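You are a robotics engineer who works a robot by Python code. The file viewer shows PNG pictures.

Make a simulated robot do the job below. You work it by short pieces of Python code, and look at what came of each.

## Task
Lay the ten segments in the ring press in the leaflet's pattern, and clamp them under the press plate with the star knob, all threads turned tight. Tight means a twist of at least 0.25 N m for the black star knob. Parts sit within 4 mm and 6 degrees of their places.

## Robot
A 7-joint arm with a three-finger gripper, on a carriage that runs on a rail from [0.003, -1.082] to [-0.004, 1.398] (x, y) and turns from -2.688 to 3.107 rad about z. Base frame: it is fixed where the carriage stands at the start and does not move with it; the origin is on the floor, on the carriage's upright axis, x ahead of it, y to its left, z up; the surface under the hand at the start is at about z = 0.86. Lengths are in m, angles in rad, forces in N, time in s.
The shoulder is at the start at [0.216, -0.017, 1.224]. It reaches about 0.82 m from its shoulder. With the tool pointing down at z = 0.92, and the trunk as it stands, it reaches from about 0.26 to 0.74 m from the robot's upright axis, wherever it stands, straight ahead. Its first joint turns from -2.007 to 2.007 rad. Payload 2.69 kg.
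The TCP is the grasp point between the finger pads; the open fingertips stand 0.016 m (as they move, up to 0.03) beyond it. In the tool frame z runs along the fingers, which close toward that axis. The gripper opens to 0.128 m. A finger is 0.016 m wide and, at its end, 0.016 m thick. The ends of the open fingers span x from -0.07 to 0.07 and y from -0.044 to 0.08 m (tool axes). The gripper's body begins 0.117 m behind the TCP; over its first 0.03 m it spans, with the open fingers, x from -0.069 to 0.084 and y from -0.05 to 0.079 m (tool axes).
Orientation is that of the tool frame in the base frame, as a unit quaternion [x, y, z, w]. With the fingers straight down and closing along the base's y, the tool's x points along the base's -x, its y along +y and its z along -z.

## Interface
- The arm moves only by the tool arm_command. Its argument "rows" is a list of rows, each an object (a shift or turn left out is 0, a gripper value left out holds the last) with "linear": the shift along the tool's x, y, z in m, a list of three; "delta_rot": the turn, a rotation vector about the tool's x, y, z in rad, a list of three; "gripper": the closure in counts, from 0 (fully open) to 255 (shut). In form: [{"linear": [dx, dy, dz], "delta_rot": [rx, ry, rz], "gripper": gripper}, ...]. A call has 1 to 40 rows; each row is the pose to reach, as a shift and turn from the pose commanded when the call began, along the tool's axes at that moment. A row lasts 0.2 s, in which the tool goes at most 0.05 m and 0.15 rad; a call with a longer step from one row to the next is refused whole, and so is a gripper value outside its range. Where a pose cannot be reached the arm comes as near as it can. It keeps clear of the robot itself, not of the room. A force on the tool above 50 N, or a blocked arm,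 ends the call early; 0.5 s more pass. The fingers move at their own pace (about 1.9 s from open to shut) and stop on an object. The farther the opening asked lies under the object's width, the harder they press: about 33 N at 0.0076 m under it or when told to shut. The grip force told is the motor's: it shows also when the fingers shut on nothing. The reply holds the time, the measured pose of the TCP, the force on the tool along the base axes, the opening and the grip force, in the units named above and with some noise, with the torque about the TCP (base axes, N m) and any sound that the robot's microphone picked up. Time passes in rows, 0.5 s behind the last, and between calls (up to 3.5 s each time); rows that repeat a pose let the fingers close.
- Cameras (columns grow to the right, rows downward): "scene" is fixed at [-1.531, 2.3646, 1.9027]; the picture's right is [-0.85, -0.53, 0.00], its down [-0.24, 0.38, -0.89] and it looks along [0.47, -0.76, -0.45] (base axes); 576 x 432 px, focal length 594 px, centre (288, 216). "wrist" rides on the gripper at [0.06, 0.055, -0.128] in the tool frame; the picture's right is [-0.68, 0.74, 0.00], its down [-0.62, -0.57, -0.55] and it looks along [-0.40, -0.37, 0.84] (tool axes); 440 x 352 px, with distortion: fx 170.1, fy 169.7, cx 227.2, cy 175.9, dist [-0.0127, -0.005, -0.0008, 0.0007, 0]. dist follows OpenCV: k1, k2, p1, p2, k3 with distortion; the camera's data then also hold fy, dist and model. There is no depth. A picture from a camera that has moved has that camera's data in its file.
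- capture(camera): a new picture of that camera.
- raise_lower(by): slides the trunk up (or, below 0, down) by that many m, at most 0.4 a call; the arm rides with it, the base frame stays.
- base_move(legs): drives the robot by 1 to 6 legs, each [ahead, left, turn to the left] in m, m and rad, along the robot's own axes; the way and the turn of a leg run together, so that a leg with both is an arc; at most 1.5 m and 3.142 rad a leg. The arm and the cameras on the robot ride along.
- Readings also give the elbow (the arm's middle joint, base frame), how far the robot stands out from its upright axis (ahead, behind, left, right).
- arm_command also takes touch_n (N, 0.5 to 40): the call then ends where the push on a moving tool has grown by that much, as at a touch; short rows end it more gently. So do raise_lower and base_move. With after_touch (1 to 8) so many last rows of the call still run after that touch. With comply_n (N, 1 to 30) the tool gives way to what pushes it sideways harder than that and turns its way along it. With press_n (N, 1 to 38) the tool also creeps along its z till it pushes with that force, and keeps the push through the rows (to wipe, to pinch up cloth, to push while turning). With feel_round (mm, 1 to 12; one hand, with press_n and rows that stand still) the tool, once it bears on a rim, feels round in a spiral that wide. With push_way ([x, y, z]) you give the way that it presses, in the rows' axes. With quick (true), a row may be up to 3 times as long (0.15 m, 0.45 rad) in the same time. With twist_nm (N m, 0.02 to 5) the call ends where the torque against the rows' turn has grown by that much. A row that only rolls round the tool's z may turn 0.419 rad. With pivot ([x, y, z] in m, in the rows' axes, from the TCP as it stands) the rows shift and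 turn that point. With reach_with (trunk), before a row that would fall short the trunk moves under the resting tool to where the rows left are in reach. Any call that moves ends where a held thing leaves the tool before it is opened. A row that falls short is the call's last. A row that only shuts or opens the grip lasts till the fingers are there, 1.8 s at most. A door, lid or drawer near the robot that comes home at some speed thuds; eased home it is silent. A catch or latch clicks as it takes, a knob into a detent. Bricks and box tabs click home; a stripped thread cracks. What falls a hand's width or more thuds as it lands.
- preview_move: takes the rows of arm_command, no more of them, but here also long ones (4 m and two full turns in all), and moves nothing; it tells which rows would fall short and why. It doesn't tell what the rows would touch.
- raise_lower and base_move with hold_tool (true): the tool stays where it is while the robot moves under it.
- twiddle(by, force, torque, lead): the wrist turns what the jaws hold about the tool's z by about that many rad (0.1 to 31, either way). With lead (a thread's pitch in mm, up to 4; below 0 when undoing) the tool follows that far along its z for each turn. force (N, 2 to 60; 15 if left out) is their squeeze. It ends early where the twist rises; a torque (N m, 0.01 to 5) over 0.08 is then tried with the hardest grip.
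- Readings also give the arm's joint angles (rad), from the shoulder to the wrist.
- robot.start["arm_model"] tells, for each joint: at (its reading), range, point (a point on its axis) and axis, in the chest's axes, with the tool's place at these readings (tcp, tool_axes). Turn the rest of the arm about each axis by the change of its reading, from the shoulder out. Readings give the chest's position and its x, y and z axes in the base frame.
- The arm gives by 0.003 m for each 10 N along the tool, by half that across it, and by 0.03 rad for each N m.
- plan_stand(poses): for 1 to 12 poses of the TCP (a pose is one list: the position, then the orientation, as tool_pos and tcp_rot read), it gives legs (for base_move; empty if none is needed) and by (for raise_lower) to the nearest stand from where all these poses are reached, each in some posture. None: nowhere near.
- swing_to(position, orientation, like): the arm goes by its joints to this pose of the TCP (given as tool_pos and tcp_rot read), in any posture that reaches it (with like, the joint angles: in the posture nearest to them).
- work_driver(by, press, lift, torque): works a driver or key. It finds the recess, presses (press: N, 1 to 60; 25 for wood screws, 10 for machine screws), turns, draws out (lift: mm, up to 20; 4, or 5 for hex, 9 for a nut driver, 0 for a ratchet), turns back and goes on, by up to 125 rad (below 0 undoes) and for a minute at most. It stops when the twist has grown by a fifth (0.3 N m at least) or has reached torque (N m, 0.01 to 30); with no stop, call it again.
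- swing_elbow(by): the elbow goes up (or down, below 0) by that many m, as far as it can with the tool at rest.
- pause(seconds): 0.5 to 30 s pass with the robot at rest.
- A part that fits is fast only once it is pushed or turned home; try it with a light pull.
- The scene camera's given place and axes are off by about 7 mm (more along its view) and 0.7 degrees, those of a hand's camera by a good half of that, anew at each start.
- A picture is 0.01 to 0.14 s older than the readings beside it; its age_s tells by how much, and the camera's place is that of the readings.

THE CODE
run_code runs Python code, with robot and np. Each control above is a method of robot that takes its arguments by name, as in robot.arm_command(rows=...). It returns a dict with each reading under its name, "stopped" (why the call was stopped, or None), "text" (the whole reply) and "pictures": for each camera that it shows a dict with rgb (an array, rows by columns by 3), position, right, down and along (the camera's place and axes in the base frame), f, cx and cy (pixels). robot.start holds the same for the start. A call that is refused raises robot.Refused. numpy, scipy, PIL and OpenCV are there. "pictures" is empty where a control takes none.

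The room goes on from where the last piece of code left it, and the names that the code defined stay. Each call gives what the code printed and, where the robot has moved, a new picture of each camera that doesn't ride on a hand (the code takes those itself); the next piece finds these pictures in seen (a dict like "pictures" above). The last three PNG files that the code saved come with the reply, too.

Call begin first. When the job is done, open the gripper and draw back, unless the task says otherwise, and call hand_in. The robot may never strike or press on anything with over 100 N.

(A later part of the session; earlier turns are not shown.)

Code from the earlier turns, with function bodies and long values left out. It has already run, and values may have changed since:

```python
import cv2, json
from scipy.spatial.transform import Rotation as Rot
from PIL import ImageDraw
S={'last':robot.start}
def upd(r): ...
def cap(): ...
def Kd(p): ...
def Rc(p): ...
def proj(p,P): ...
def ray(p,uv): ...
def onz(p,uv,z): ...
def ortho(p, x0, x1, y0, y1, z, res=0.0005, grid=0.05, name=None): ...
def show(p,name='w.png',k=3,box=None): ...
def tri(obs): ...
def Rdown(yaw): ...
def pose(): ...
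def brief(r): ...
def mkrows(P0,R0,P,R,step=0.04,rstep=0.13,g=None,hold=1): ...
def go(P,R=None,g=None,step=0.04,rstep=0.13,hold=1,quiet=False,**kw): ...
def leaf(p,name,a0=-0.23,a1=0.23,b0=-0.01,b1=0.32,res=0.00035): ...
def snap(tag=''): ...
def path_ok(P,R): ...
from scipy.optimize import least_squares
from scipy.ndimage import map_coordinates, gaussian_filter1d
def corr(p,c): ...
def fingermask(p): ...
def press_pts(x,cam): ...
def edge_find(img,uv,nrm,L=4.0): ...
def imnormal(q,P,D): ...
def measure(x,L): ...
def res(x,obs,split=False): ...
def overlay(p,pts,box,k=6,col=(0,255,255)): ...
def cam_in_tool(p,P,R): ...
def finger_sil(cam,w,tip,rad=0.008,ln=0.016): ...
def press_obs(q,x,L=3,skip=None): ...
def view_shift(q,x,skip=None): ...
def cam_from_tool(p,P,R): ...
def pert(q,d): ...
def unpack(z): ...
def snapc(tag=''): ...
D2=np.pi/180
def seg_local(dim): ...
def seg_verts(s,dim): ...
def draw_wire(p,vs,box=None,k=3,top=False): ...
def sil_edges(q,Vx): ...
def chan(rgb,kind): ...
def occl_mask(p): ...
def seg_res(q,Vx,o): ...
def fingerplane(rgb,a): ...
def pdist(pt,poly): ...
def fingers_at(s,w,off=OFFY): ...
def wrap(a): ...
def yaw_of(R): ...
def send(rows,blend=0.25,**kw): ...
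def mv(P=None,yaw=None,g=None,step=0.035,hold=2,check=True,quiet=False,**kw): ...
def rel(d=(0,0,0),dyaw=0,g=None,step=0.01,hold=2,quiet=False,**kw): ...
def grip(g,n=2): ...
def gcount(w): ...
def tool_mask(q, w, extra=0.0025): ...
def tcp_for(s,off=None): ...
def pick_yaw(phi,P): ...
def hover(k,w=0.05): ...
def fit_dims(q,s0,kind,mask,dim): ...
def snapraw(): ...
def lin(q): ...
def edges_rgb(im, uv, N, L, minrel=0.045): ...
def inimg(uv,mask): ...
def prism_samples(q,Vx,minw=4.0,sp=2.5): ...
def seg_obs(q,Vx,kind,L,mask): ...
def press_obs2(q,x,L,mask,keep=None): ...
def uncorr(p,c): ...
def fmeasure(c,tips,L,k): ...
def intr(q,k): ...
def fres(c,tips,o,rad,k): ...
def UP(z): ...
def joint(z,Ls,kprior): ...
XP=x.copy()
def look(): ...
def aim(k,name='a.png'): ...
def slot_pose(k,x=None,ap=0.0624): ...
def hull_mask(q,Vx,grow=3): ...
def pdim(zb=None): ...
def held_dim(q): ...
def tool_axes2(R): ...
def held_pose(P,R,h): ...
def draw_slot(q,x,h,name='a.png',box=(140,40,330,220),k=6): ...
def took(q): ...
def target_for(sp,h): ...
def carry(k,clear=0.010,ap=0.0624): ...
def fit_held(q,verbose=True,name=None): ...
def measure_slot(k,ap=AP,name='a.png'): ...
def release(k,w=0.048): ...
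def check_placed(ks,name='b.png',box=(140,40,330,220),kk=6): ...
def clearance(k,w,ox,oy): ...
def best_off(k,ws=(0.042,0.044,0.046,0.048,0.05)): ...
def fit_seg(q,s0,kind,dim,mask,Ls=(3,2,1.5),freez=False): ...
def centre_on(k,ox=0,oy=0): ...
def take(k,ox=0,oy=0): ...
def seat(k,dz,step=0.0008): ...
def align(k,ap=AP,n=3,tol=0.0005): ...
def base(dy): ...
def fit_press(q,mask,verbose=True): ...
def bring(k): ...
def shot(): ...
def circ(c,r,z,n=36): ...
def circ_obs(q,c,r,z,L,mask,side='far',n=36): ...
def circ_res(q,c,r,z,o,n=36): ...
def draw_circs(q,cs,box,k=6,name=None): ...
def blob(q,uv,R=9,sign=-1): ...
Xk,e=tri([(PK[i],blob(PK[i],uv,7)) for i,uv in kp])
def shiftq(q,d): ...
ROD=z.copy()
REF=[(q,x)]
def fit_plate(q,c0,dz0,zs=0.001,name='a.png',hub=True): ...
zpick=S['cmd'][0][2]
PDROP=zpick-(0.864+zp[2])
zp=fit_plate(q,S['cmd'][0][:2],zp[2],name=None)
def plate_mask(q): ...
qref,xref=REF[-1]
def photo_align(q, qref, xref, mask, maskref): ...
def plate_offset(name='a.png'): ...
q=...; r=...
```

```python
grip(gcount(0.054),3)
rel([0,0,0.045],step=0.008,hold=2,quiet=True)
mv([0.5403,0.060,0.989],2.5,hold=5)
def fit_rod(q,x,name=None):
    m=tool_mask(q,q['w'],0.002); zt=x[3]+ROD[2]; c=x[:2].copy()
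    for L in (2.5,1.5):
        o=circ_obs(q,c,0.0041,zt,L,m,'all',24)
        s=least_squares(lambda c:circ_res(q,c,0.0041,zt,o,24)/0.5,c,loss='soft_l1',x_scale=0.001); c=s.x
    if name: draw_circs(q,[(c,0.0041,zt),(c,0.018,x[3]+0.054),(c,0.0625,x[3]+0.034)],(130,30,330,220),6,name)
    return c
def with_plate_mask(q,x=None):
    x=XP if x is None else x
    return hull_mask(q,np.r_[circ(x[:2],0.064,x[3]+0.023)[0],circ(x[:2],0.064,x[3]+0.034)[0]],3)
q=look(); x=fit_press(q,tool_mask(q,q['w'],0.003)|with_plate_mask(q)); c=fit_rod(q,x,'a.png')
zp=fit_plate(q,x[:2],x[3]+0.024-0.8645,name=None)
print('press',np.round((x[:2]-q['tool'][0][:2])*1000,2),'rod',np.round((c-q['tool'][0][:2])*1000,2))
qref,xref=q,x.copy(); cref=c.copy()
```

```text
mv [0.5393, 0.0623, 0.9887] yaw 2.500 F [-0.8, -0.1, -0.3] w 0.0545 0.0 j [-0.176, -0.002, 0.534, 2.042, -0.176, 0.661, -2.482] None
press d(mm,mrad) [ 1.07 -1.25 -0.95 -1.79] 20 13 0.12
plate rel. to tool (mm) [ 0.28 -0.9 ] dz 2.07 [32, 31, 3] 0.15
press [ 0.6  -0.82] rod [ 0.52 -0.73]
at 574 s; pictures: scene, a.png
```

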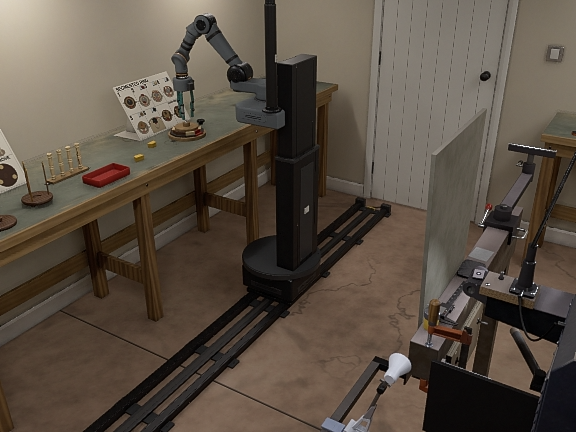

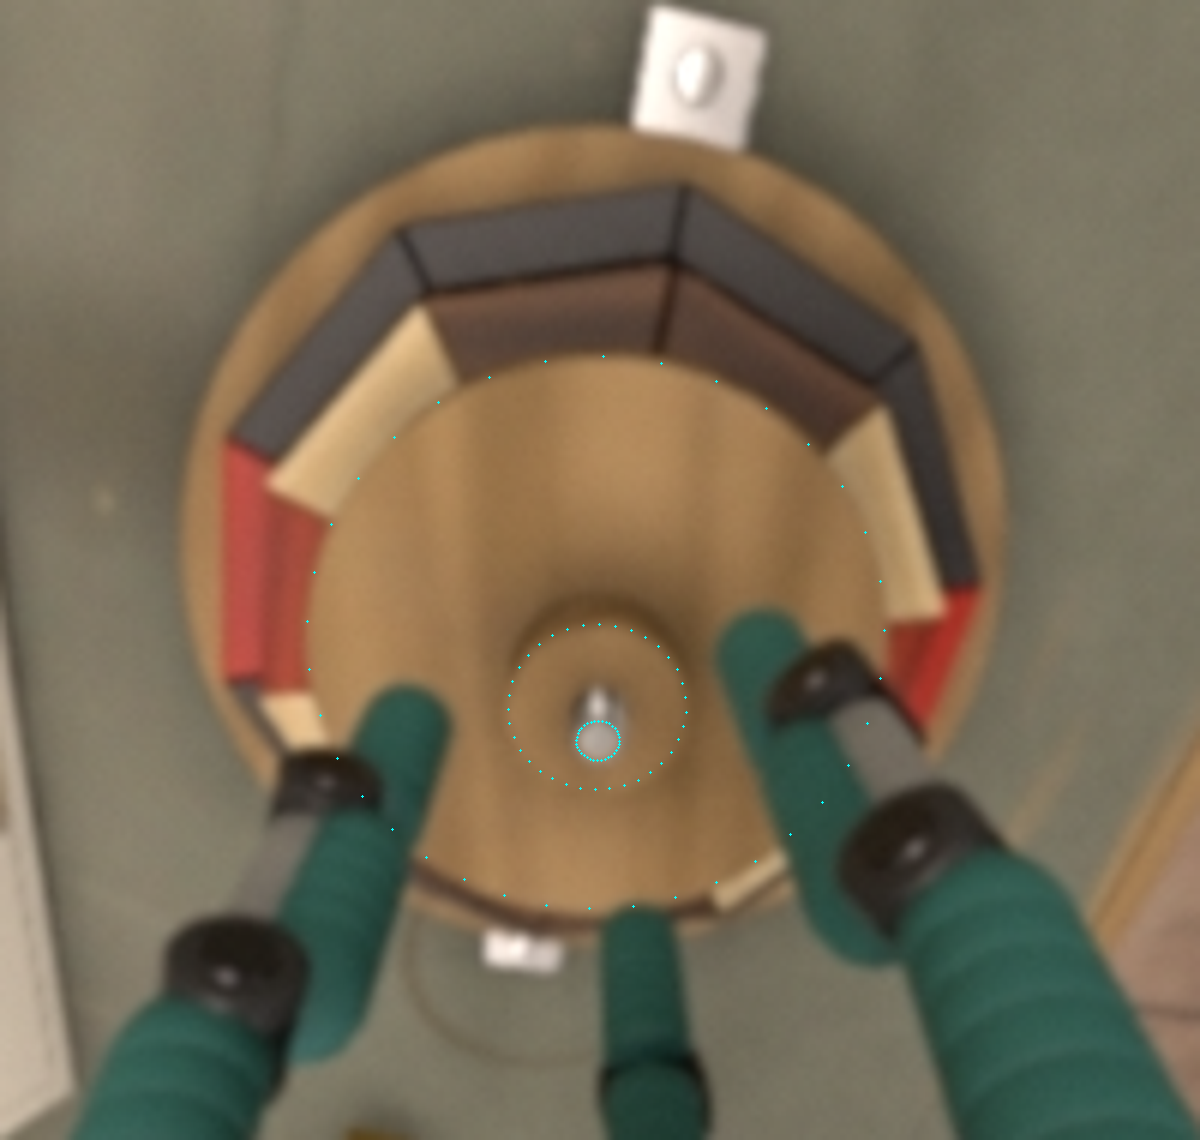

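```python
def star(c,th0,z,r0=0.0197,am=0.0021,n=60):
    a=np.arange(n)*2*np.pi/n+th0; r=r0+am*np.cos(6*(a-th0)); dr=-6*am*np.sin(6*(a-th0))
    e=np.c_[np.cos(a),np.sin(a),np.zeros(n)]; t=np.c_[-e[:,1],e[:,0],e[:,2]]
    T=e*dr[:,None]+t*r[:,None]; T/=np.linalg.norm(T,axis=1,keepdims=True); Nn=np.c_[T[:,1],-T[:,0],T[:,2]]
    return np.array([c[0],c[1],z])+e*r[:,None],np.c_[T,Nn]
KN=[0.0197,0.0021,0.0048]
def fit_knob(q,c0,th0,z0,name='a.png',free=False,zs=0.0007,grow=0.0005,Ls=(3,2,1.5)):
    m=tool_mask(q,q['w'],grow); z=np.r_[c0,th0,z0,KN]
    for L in Ls:
        P,D=star(z[:2],z[2],z[3],z[4],z[5]); uv,N=imnormal(q,P,D)
        k=inimg(uv,m)&(((q['position']-P)*D[:,3:]).sum(1)<0.015); idx=np.where(k)[0]
        E,ok=edges_rgb(lin(q),uv[idx],N[idx],L); idx,E,N=idx[ok],E[ok],N[idx][ok]
        oh=circ_obs(q,z[:2],z[6],z[3],L,m,'all',18)
        f=lambda z:np.r_[((proj(q,star(z[:2],z[2],z[3],z[4],z[5])[0][idx])-E)*N).sum(1)/0.5,circ_res(q,z[:2],z[6],z[3],oh,18)/0.5,(z[3]-z0)/zs,(z[4:]-KN)/(0.002 if free else 0.00003)]
        s=least_squares(f,z,loss='soft_l1',x_scale=[.001,.001,.05,.001,.001,.001,.001]); z=s.x
    print('knob-tool',np.round((z[:2]-q['tool'][0][:2])*1000,2),'lobe',round(z[2]/D2,1),'top',round(z[3],4),np.round(z[4:]*1000,2),len(idx),len(oh[0]),round(np.median(np.abs(s.fun))*0.5,2))
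    if name:
        box=(180,110,280,210); I=draw_circs(q,[(z[:2],z[6],z[3])],box,10); Dr=ImageDraw.Draw(I)
        for u,v in proj(q,star(z[:2],z[2],z[3],z[4],z[5])[0]):
            u=(u-box[0]+0.5)*10;v=(v-box[1]+0.5)*10; Dr.ellipse([u-2,v-2,u+2,v+2],fill='yellow')
        I.save(name)
    return z
mv([0.5403,0.060,1.005],quiet=True,hold=0)
mv([Xk[0],Xk[1],1.0],112*D2,g=gcount(0.056),quiet=True,hold=0)
mv([Xk[0],Xk[1],0.925],hold=5)
q=look(); zk=fit_knob(q,Xk[:2],-8*D2,0.8898,free=True,zs=0.0002); KN=list(zk[4:])
```

```text
mv [0.6046, -0.1333, 0.926] yaw 1.956 F [0.3, -0.1, 1.4] w 0.0564 0.0 j [0.059, 0.195, 0.853, 1.698, -0.173, 0.682, -2.384] None
knob-tool [-1.37  0.22] lobe -11.2 top 0.8898 [20.71  1.81  5.23] 36 16 0.16
at 578 s; pictures: scene, a.png
```

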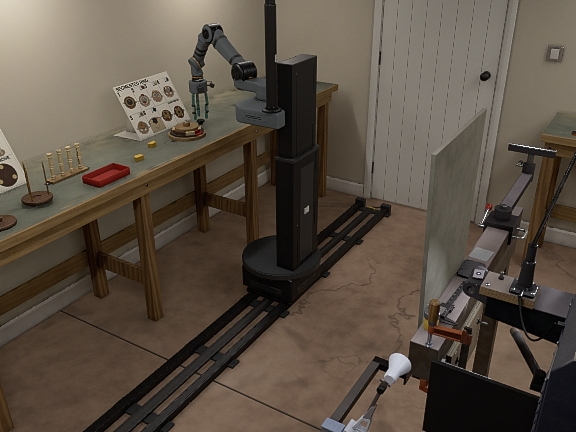

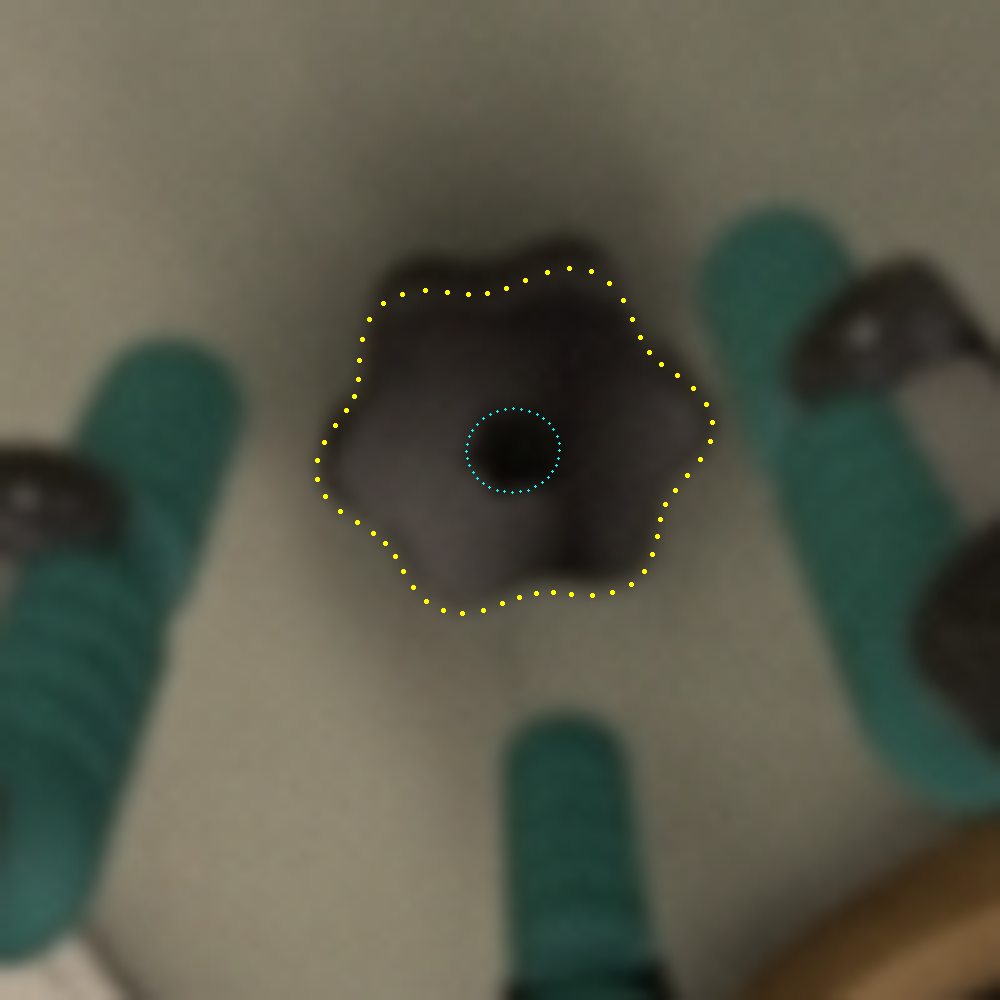

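```python
yw=zk[2]+120*D2
rel([*(zk[:2]-S['cmd'][0][:2]),0],yw-S['yaw'],hold=2,quiet=True)
r=rel([0,0,0.8975-S['cmd'][0][2]],step=0.003,touch_n=3,hold=4)
assert not r['stopped']
q=look(); zk=fit_knob(q,zk[:2],zk[2],0.8898)
d=zk[:2]-S['cmd'][0][:2]
if np.linalg.norm(d)>0.0006: rel([*(0.8*d),0],hold=3,quiet=True)
for g in (166,174,180,190):
    r=grip(g,2); print(g,r['grip_width'],r['finger_force'],r['wrist_force'],r['torque'])
zpick=S['cmd'][0][2]
q=look(); zk=fit_knob(q,S['cmd'][0][:2],zk[2],0.8898); KTOP=zpick-zk[3]
rel([0,0,0.02],step=0.004,hold=1)
mv([*S['cmd'][0][:2],1.01],hold=4,step=0.02)
q=look(); zk=fit_knob(q,S['cmd'][0][:2],zk[2],S['cmd'][0][2]-KTOP,'b.png'); print(KTOP)
```

```text
rel [0.6015, -0.1315, 0.8974] F [0.02, -0.1, -0.1] T [0.03, 0.0, -0.02] w 0.0564 0.2 None
knob-tool [1.06 0.39] lobe -12.0 top 0.8902 [20.72  1.81  5.24] 29 15 0.25
166 0.0446 0.0 [0.0, -0.5, 0.1] [-0.03, 0.02, 0.01]
174 0.0438 8.5 [0.3, 0.0, 0.9] [-0.01, 0.03, 0.0]
180 0.0438 21.9 [-0.1, 0.3, 0.4] [-0.04, 0.03, 0.04]
190 0.0438 31.9 [0.2, 0.2, -0.5] [0.01, -0.01, 0.01]
knob-tool [-0.02  0.4 ] lobe -9.5 top 0.8899 [20.71  1.81  5.25] 22 18 0.23
rel [0.6024, -0.131, 0.9153] F [0.3, -0.3, -0.9] T [0.02, 0.04, -0.01] w 0.0438 31.6 None
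mv [0.6031, -0.1313, 1.0085] yaw 1.900 F [0.6, 0.2, -0.3] w 0.0438 32.0 j [0.082, 0.161, 0.653, 1.677, -0.248, 0.944, -2.389] None
knob-tool [-0.06  0.33] lobe -10.4 top 1.002 [20.71  1.81  5.25] 22 17 0.2
0.007590286692176651
at 589 s; pictures: scene, a.png, b.png
```

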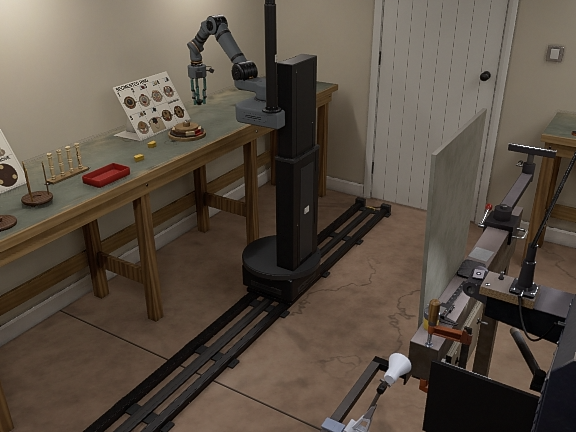

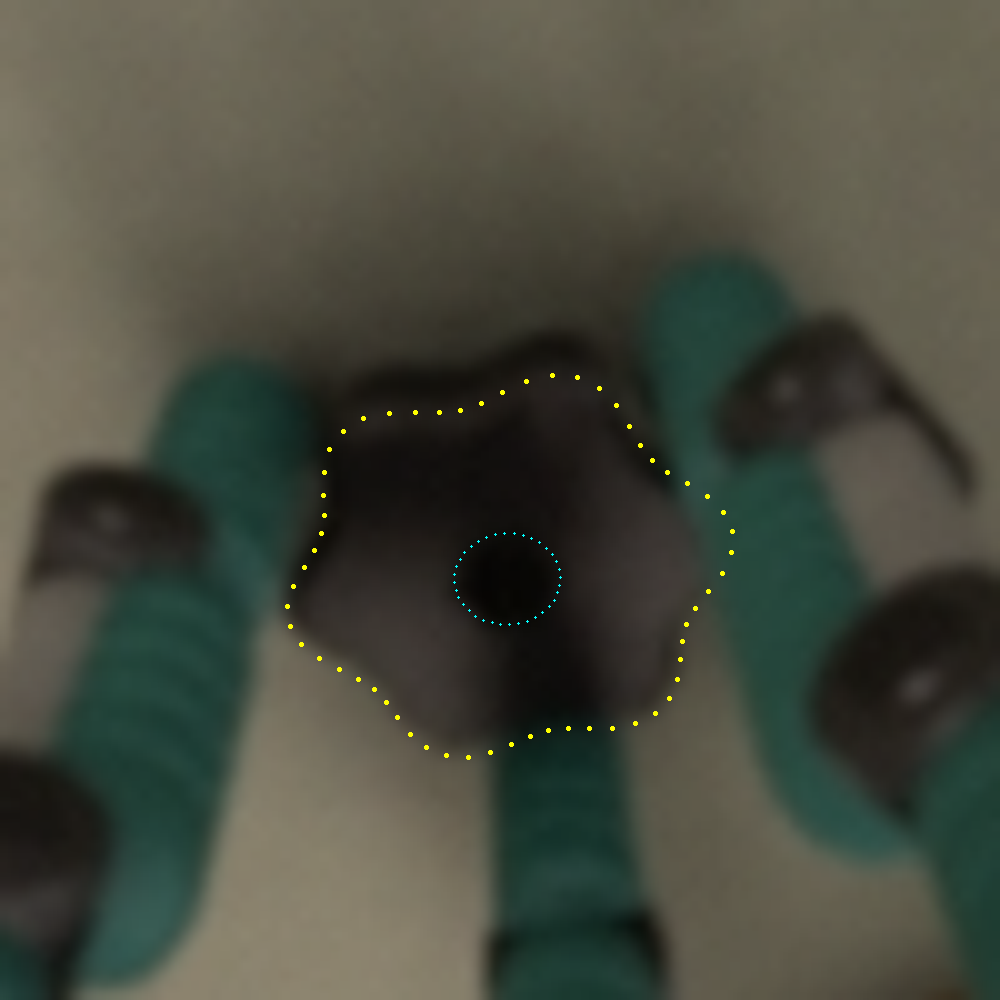

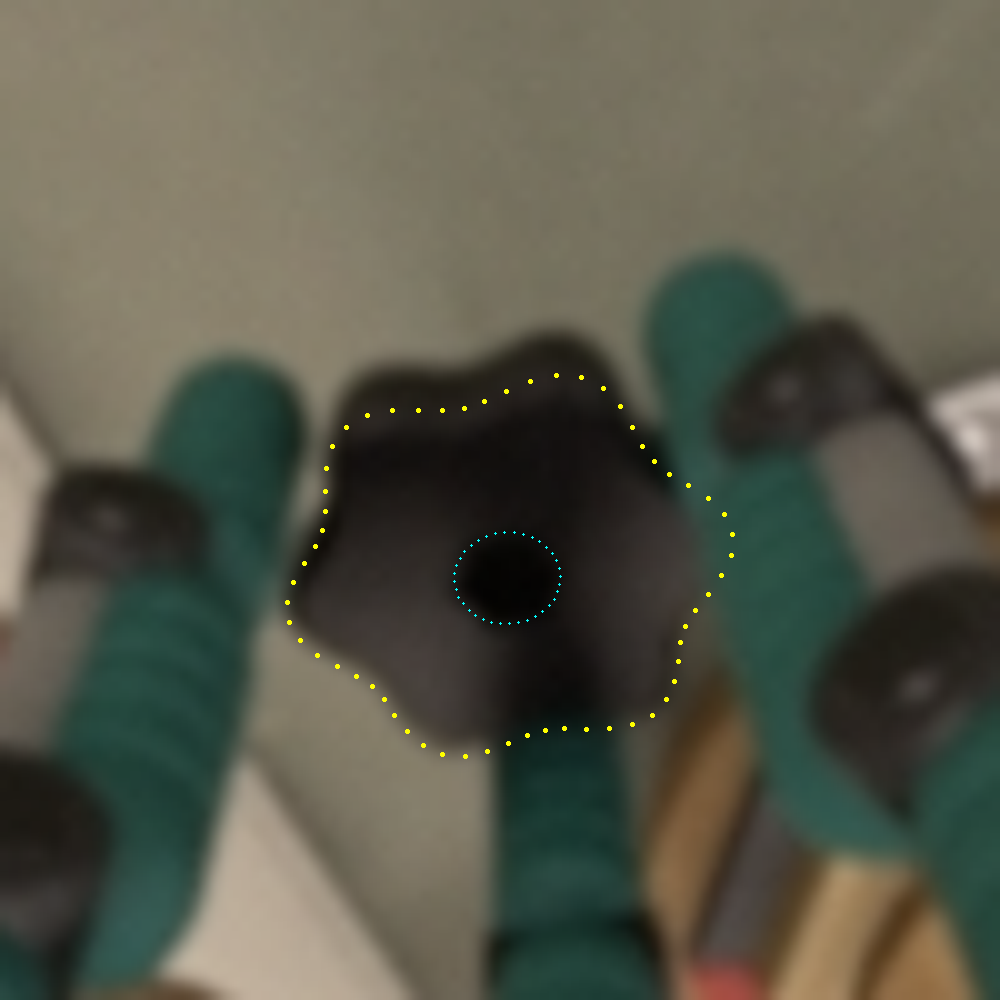

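```python
KDROP=0.0335
def knob_mask(q):
    P=q['tool'][0]
    return hull_mask(q,np.r_[circ(P[:2],0.024,P[2]-0.007)[0],circ(P[:2],0.024,P[2]-0.022)[0],circ(P[:2],0.012,P[2]-KDROP)[0]],4)|tool_mask(q,0.055,0.004)|tool_mask(q,0.044,0.004)
def photo_align(q,qref,xref,mask,maskref):
    g=np.arange(-0.135,0.135,0.0012); X,Y=np.meshgrid(g,g); X=X.ravel();Y=Y.ravel()
    a=np.arctan2(Y,X)-xref[2]; rr=np.hypot(X,Y); ap=rr*np.cos((a+np.pi/10)%(np.pi/5)-np.pi/10)
    Z=np.where(rr<0.064,0.034,np.where(ap<0.076,0.024,np.where(ap<0.090,0.007,np.where(rr<0.104,0.0,-0.017))))
    k=(rr>0.056)&((rr<0.104)|((np.abs(X)<0.017)&(np.abs(Y)<0.13)))
    L_=np.c_[X,Y,Z][k]; c=np.r_[xref[:2],xref[3]]
    u0=proj(qref,L_+c); k=inimg(u0,maskref)&inimg(proj(q,L_+c),mask); L_=L_[k]; u0=u0[k]
    def hp(q):
        a=np.log(q['rgb'].astype(np.float32)+15); return cv2.GaussianBlur(a,(0,0),0.8)-cv2.GaussianBlur(a,(0,0),2.5)
    A,B=hp(qref),hp(q)
    sm=lambda im,u:np.stack([map_coordinates(im[...,i],[u[:,1],u[:,0]],order=1) for i in range(3)],1)
    t=sm(A,u0)
    def f(d):
        Rz=Rot.from_euler('z',d[3]); return np.r_[(sm(B,proj(q,Rz.apply(L_)+c+d[:3]))-t).ravel()/0.03]
    s=least_squares(f,np.zeros(4),loss='soft_l1',x_scale=[.001,.001,.001,.01],jac=lambda d:np.stack([(f(d+e)-f(d-e))/(2*e.sum()) for e in np.diag([2e-4,2e-4,2e-4,2e-3])],1))
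    return c+s.x[:3],s.x[3],len(L_),np.sqrt((s.fun**2).mean())*0.03
def knob_offset(name='a.png'):
    q=look(); c,th,n,e=photo_align(q,qref,xref,knob_mask(q),knob_mask(qref)); P=q['tool'][0]
    print('rod-tool',np.round((c[:2]-P[:2])*1000,2),'floor',round(c[2],4),round(th,4),n,round(e,3),'knob bottom over rod top %.1f, over hub %.1f'%((P[2]-KDROP-c[2]-ROD[2])*1000,(P[2]-KDROP-c[2]-0.0545)*1000))
    if name: show(q,name,6,(130,30,330,220))
    return c-np.r_[P[:2],0],q
mv([0.5405,0.0598,1.01],2.5,hold=0,quiet=True,step=0.025)
mv([0.5405,0.0598,0.989],hold=5,step=0.005,touch_n=3)
for i in range(4):
    c,q=knob_offset()
    if np.linalg.norm(c[:2])<0.00035: break
    rel([*(c[:2]*0.7),0],hold=4,quiet=True)
print(S['last']['tcp_rot'],S['last']['joint angles'])
```

```text
mv [0.5398, 0.0606, 0.9884] yaw 2.499 F [-0.4, 0.0, 0.1] w 0.0438 31.8 j [-0.208, 0.049, 0.534, 2.047, -0.171, 0.651, -2.498] None
rod-tool [-0.01 -0.43] floor 0.8821 -0.0003 9792 0.01 knob bottom over rod top 5.1, over hub 18.8
rod-tool [-0.03 -0.39] floor 0.8822 -0.0005 9778 0.01 knob bottom over rod top 5.0, over hub 18.7
rod-tool [-0.6   0.45] floor 0.8823 -0.0003 9760 0.009 knob bottom over rod top 4.9, over hub 18.6
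rod-tool [-0.09 -0.48] floor 0.8814 -0.0004 9781 0.01 knob bottom over rod top 5.8, over hub 19.5
[0.949, -0.316, 0.0, 0.001] [-0.208, 0.049, 0.532, 2.046, -0.173, 0.654, -2.499]
at 598 s; pictures: scene, a.png
```

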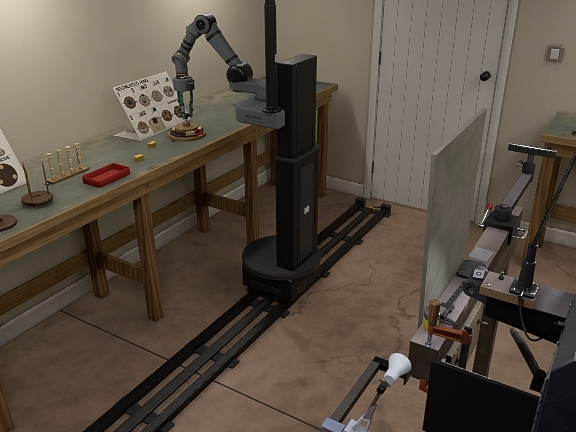

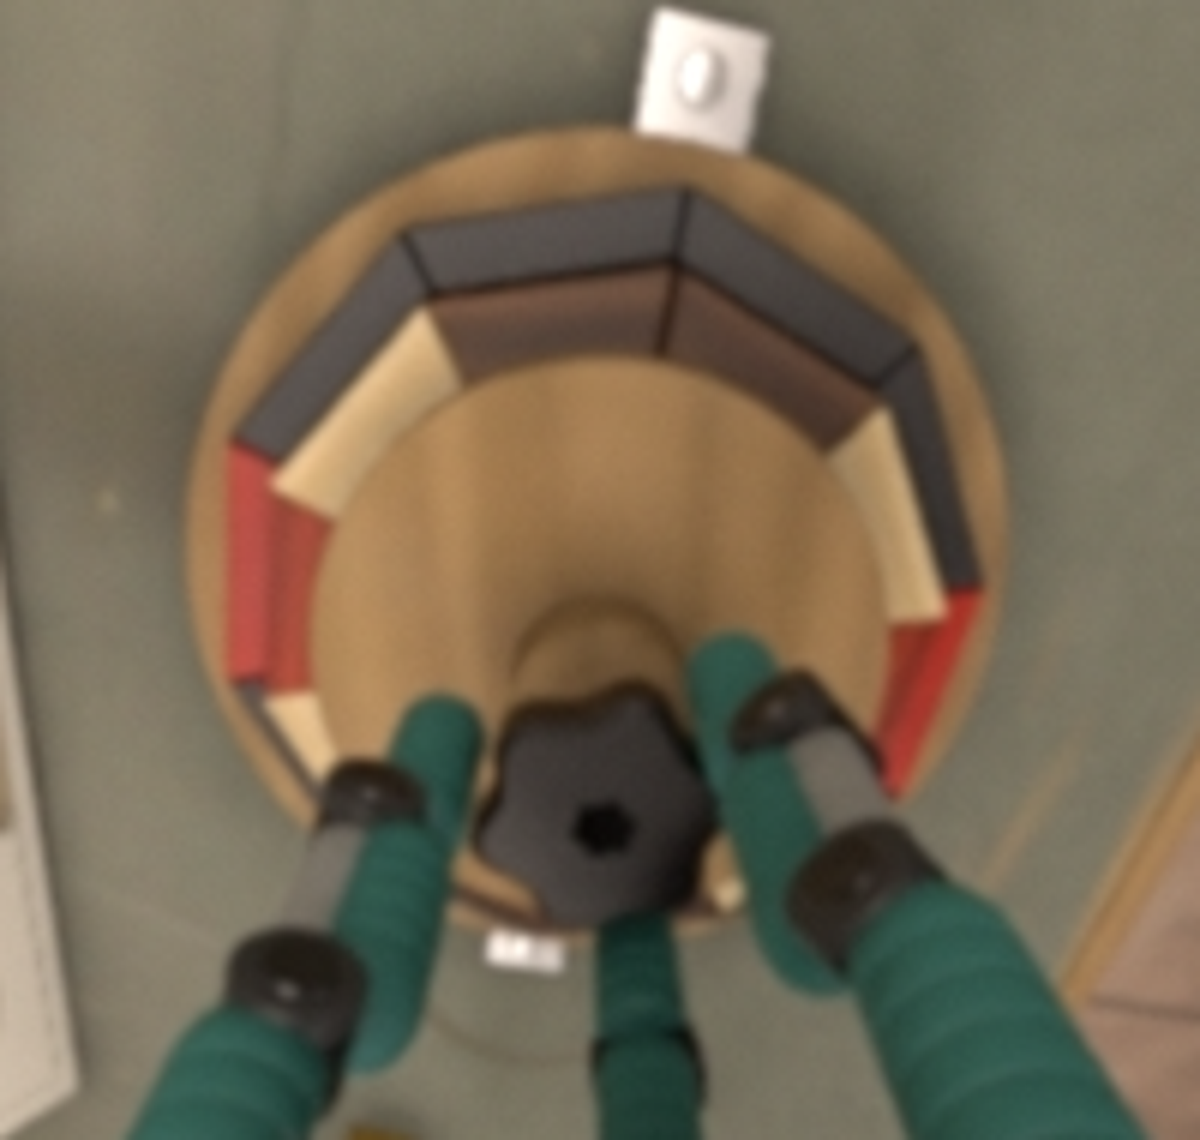

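```python
r=rel([0,0,-0.004],step=0.001,touch_n=3,hold=3)
c,q=knob_offset()
r=rel([0,0,-0.016],step=0.0006,touch_n=3.5,hold=2)
c,q=knob_offset()
print(r['text'])
```

```text
rel [0.5391, 0.0591, 0.9856] F [0.14, 0.02, -0.42] T [0.01, -0.01, -0.02] w 0.0438 31.5 None
rod-tool [0.15 0.95] floor 0.882 0.0001 9722 0.01 knob bottom over rod top 1.2, over hub 14.9
  resync stopped in row 15: the force on the tool changed by as much as was asked; the commanded pose now lies on the row's line, as far along as the tool got 0.0076 0.002
rel [0.5401, 0.0597, 0.9764] F [1.4, -0.1, -0.5] T [0.02, -0.04, -0.01] w 0.0438 31.1 stopped in row 15: the force on the tool changed by as much as was asked; the commanded pose now lies on the row's line, as far along as the tool got
rod-tool [-0.06  0.06] floor 0.8821 -0.0012 9684 0.011 knob bottom over rod top -7.4, over hub 6.3
t: 603.2
tool_pos: [0.5401, 0.0597, 0.9764]
tcp_rot: [0.949, -0.316, 0.001, 0.0]
wrist_force: [1.4, -0.1, -0.5]
torque: [0.02, -0.04, -0.01]
grip_width: 0.0438
finger_force: 31.1
joint angles: [-0.206, 0.049, 0.565, 2.058, -0.157, 0.599, -2.487]
elbow: [0.397, 0.0366, 1.4384]
joints allow a turn about the tool's z of: [5.934, -0.524]
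trunk travel left (down, up): [-0.835, 0.155]
robot x, y, heading: [0.0034, -0.0313, -0.0]
stands out: [0.61, 0.219, 1.635, 1.265]
chest position: [0.0003, -0.0268, 1.2174]
chest axes: [[1.0, 0.005, -0.0002], [-0.005, 1.0, 0.0], [0.0002, 0.0, 1.0]]
stopped in row 15: the force on the tool changed by as much as was asked; the commanded pose now lies on the row's line, as far along as the tool got
at 603 s; pictures: scene, a.png
```

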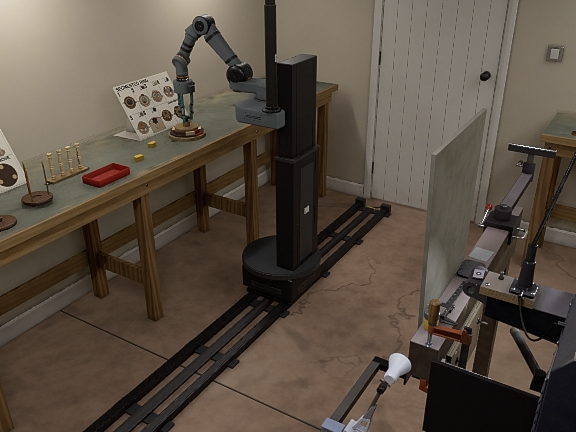

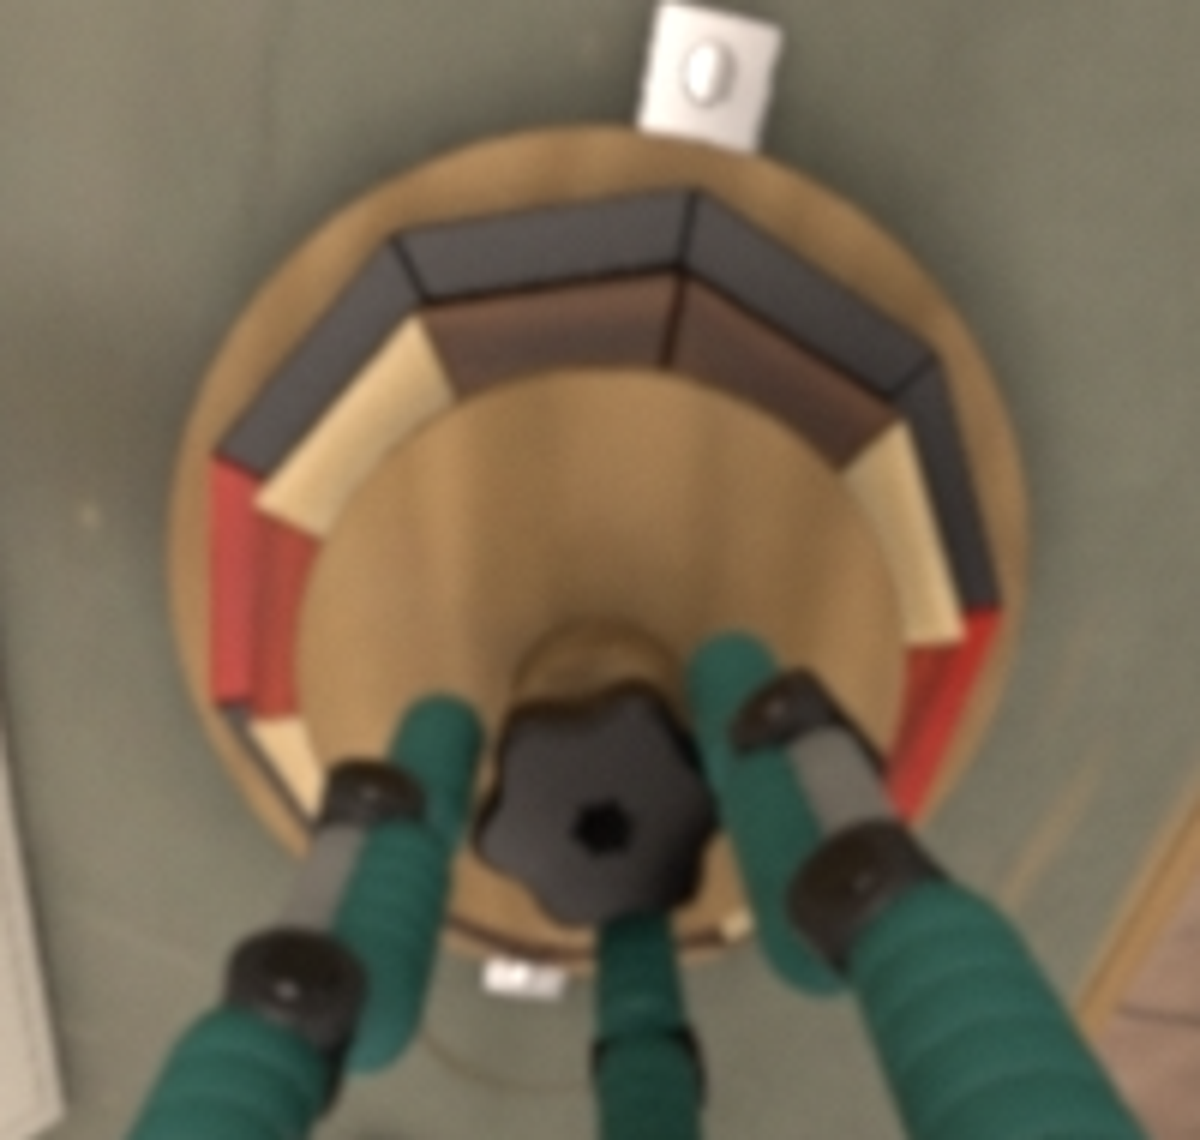

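```python
def turn(ang,pitch=0.00125,per=0.2,hold=3,twist=0.12,**kw):
    n=int(np.ceil(abs(ang)/per))
    rows=[{'linear':[0,0,pitch*ang*i/n/(2*np.pi)],'delta_rot':[0,0,ang*i/n]} for i in range(1,n+1)]
    rows+=[dict(rows[-1]) for _ in range(hold)]
    y0=S['yaw']; r=send(rows,blend=0.0,twist_nm=twist,**kw)
    print('turn',round(y0-S['yaw'],3),r['tool_pos'],'F',r.get('mean force',r['wrist_force']),'T',r['torque'],'w',r['grip_width'],'j7',r['joint angles'][6],r['stopped'])
    return r
r=rel([0,0,-0.001],step=0.0005,hold=4)
for i in range(3):
    r=turn(1.7)
    if r['stopped']: break
def floor_z():
    q=look(); P=q['tool'][0]; x=fit_press(q,knob_mask(q)|with_plate_mask(q),False)
    print('  rod-tool',np.round((x[:2]-P[:2])*1000,2),'TCP over floor %.1f'%((P[2]-x[3])*1000)); return q,x
q,x=floor_z(); show(q,'a.png',6,(130,30,330,220))
```

```text
rel [0.5401, 0.0597, 0.9764] F [1.72, 0.94, 2.58] T [0.06, 0.03, 0.01] w 0.0432 31.6 None
turn 1.7 [0.54, 0.0596, 0.976] F [2.1, 1.28, 0.1] T [-0.01, 0.02, -0.03] w 0.0435 j7 -0.894 None
turn 1.7 [0.5394, 0.0602, 0.9759] F [0.7, 0.6, 3.4] T [-0.01, -0.01, 0.06] w 0.0435 j7 0.703 None
turn 1.7 [0.5394, 0.0602, 0.9755] F [0.53, 0.3, 3.0] T [0.01, -0.01, 0.06] w 0.0435 j7 2.311 None
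  rod-tool [ 0.15 -0.28] TCP over floor 92.8
at 612 s; pictures: scene, a.png
```

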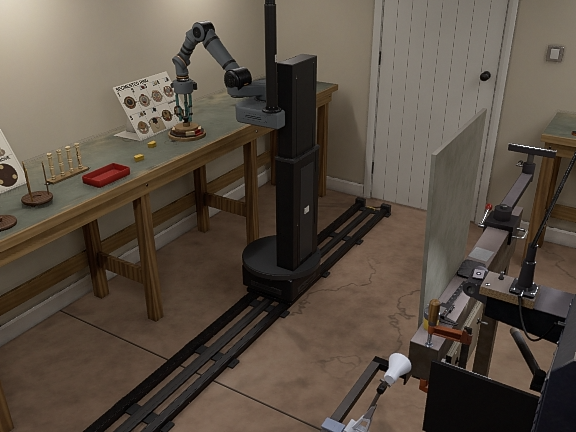

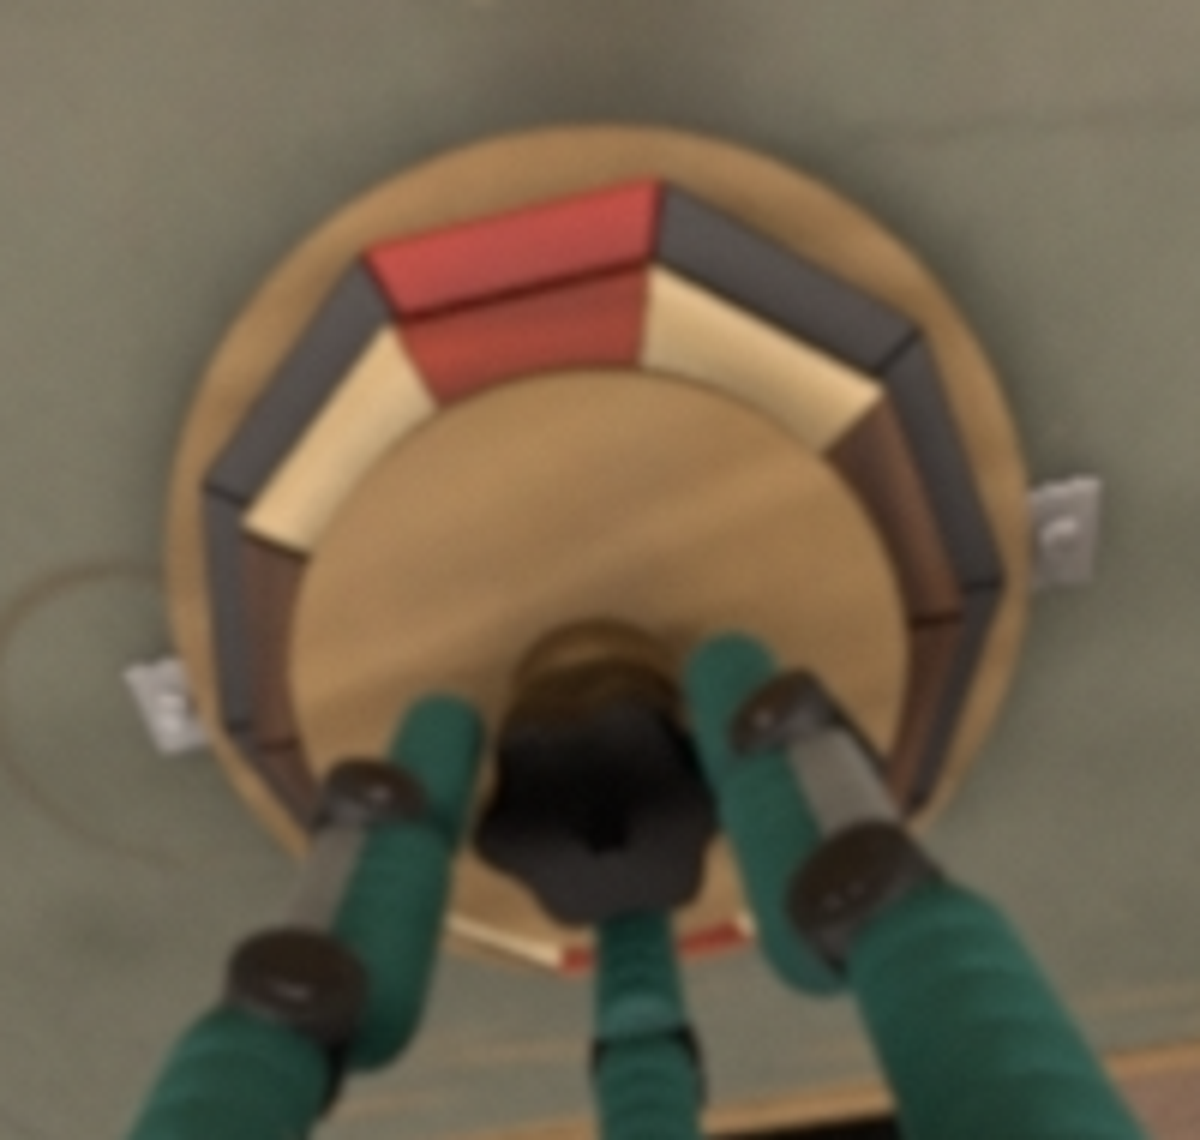

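```python
r=rel([0,0,0.001],step=0.0005,hold=4)
r=rel([0,0,0.0012],step=0.0004,hold=4)
q,x=floor_z()
r=rel([0,0,-0.0012],step=0.0004,hold=4)
```

```text
rel [0.5394, 0.0602, 0.9755] F [0.1, -0.35, 0.31] T [0.01, 0.0, 0.01] w 0.0435 31.9 None
rel [0.5394, 0.0602, 0.9755] F [-0.66, -0.24, -5.89] T [-0.03, 0.0, -0.01] w 0.0435 31.5 None
  rod-tool [ 0.17 -0.24] TCP over floor 93.0
rel [0.5394, 0.0602, 0.9755] F [-0.81, 0.2, -0.75] T [-0.01, 0.01, -0.03] w 0.0435 31.5 None
at 617 s; pictures: scene
```

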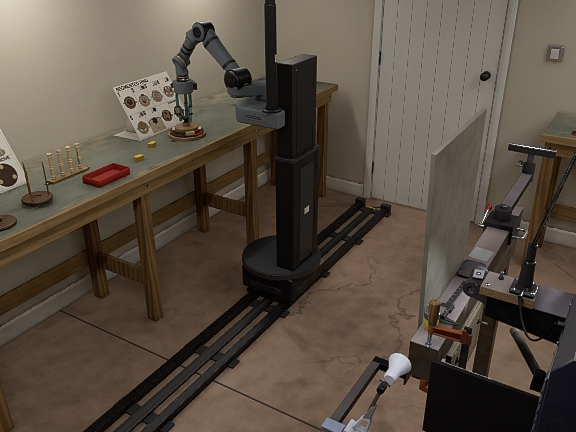

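```python
def back(g=175):
    grip(gcount(0.056),2)
    ang=2.5-S['yaw']; n=int(np.ceil(ang/0.3))
    rows=[{'delta_rot':[0,0,-ang*i/n]} for i in range(1,n+1)]; rows+=[dict(rows[-1])]*3
    r=send(rows,blend=0.0)
    q,x=floor_z(); d=x[:2]-S['cmd'][0][:2]
    if np.linalg.norm(d)>0.0007: rel([*(0.7*d),0],hold=3,quiet=True)
    r=grip(g,3); print('  regrip',r['grip_width'],r['finger_force'],r.get('mean force'),r['torque'])
done=False
for s_ in range(3):
    back()
    r=turn(5.1,per=0.14,twist=0.1)
    if r['stopped']: done=True; break
q,x=floor_z(); show(q,'a.png',6,(130,30,330,220))
```

```text
rod-tool [ 0.53 -0.  ] TCP over floor 93.4
  regrip 0.0427 5.4 [0.42, 0.14, 0.03] [0.02, -0.06, 0.02]
turn -1.183 [0.5392, 0.0604, 0.9749] F [-0.2, -0.21, -0.08] T [-0.02, 0.0, -0.03] w 0.0427 j7 2.299 None
  rod-tool [1.21 0.06] TCP over floor 92.6
  regrip 0.0422 5.6 [-0.95, 0.94, -0.15] [0.07, 0.04, -0.01]
turn -1.183 [0.5392, 0.0587, 0.9736] F [-0.07, 0.71, 0.07] T [0.0, 0.0, -0.05] w 0.0419 j7 2.314 None
  rod-tool [0.08 0.6 ] TCP over floor 91.7
  regrip 0.0434 9.4 [-0.46, 1.26, 0.22] [0.02, -0.02, -0.03]
turn -1.183 [0.5405, 0.0599, 0.9718] F [-0.16, 0.08, 0.23] T [0.02, 0.02, -0.04] w 0.0434 j7 2.318 None
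  rod-tool [ 0.05 -0.17] TCP over floor 90.7
at 662 s; pictures: scene, a.png
```

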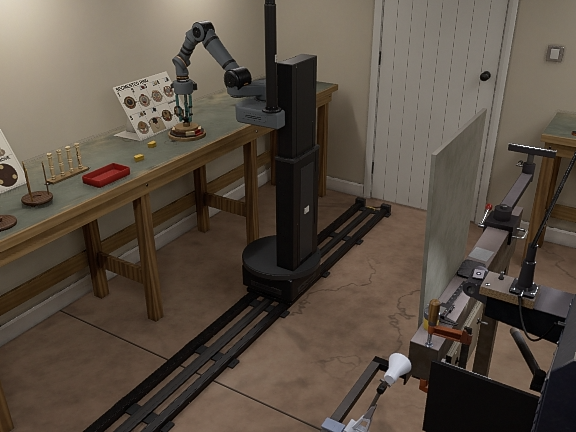

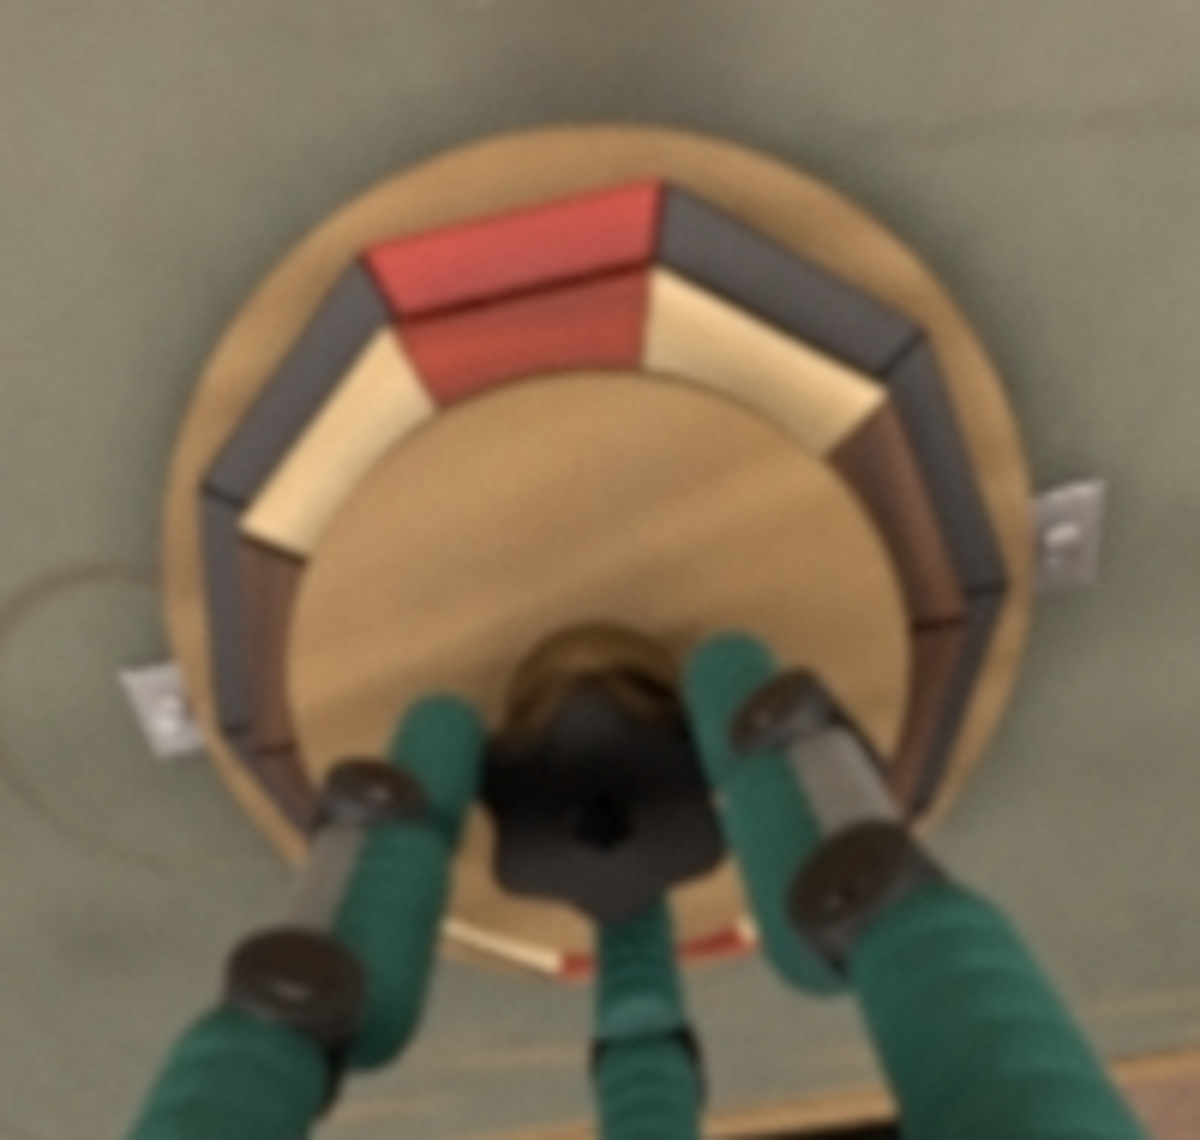

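```python
def back(g=176):
    grip(gcount(0.056),2)
    ang=S['last']['joint angles'][6]+2.6; n=int(np.ceil(ang/0.3))
    rows=[{'delta_rot':[0,0,-ang*i/n]} for i in range(1,n+1)]; rows+=[dict(rows[-1])]*3
    r=send(rows,blend=0.0)
    q,x=floor_z(); d=x[:2]-S['cmd'][0][:2]
    if np.linalg.norm(d)>0.0007: rel([*(0.7*d),0],hold=3,quiet=True)
    r=grip(g,3); print('  regrip',r['grip_width'],r['finger_force'],r.get('mean force'),r['torque'],'j7',r['joint angles'][6])
done=False
for s_ in range(3):
    back()
    for h_ in range(2):
        r=turn(2.55,per=0.09,twist=0.1)
        if r['stopped']: done=True; break
    if done: break
print(r['text'])
q,x=floor_z(); show(q,'a.png',6,(130,30,330,220))
```

```text
rod-tool [-0.14  0.9 ] TCP over floor 90.7
  regrip 0.042 6.6 [-0.8, -1.12, -0.24] [-0.03, 0.03, 0.02] j7 -2.311
turn 2.55 [0.5392, 0.06, 0.9722] F [0.38, -0.32, 0.47] T [0.02, -0.03, -0.01] w 0.042 j7 0.065 None
  resync stopped in row 23: the torque grew by the amount asked; the commanded pose is now the measured one 0.0017 0.654
turn 1.896 [0.5392, 0.06, 0.9717] F [0.3, -0.4, -0.1] T [0.01, -0.04, -0.06] w 0.042 j7 1.854 stopped in row 23: the torque grew by the amount asked; the commanded pose is now the measured one
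t: 682.4
tool_pos: [0.5392, 0.06, 0.9717]
tcp_rot: [0.874, 0.485, 0.0, -0.001]
wrist_force: [0.3, -0.4, -0.1]
torque: [0.01, -0.04, -0.06]
grip_width: 0.042
finger_force: 7.2
joint angles: [-0.819, 0.904, 0.682, 1.829, -0.185, 0.733, 1.854]
elbow: [0.377, 0.0706, 1.4202]
joints allow a turn about the tool's z of: [1.222, -5.236]
trunk travel left (down, up): [-0.835, 0.155]
robot x, y, heading: [0.0034, -0.0313, -0.0]
stands out: [0.641, 0.218, 1.635, 1.265]
chest position: [-0.0006, -0.026, 1.2181]
chest axes: [[1.0, 0.005, 0.0], [-0.005, 1.0, 0.0], [0.0, 0.0, 1.0]]
stopped in row 23: the torque grew by the amount asked; the commanded pose is now the measured one
  rod-tool [-0.03 -0.08] TCP over floor 89.8
at 682 s; pictures: scene, a.png
```

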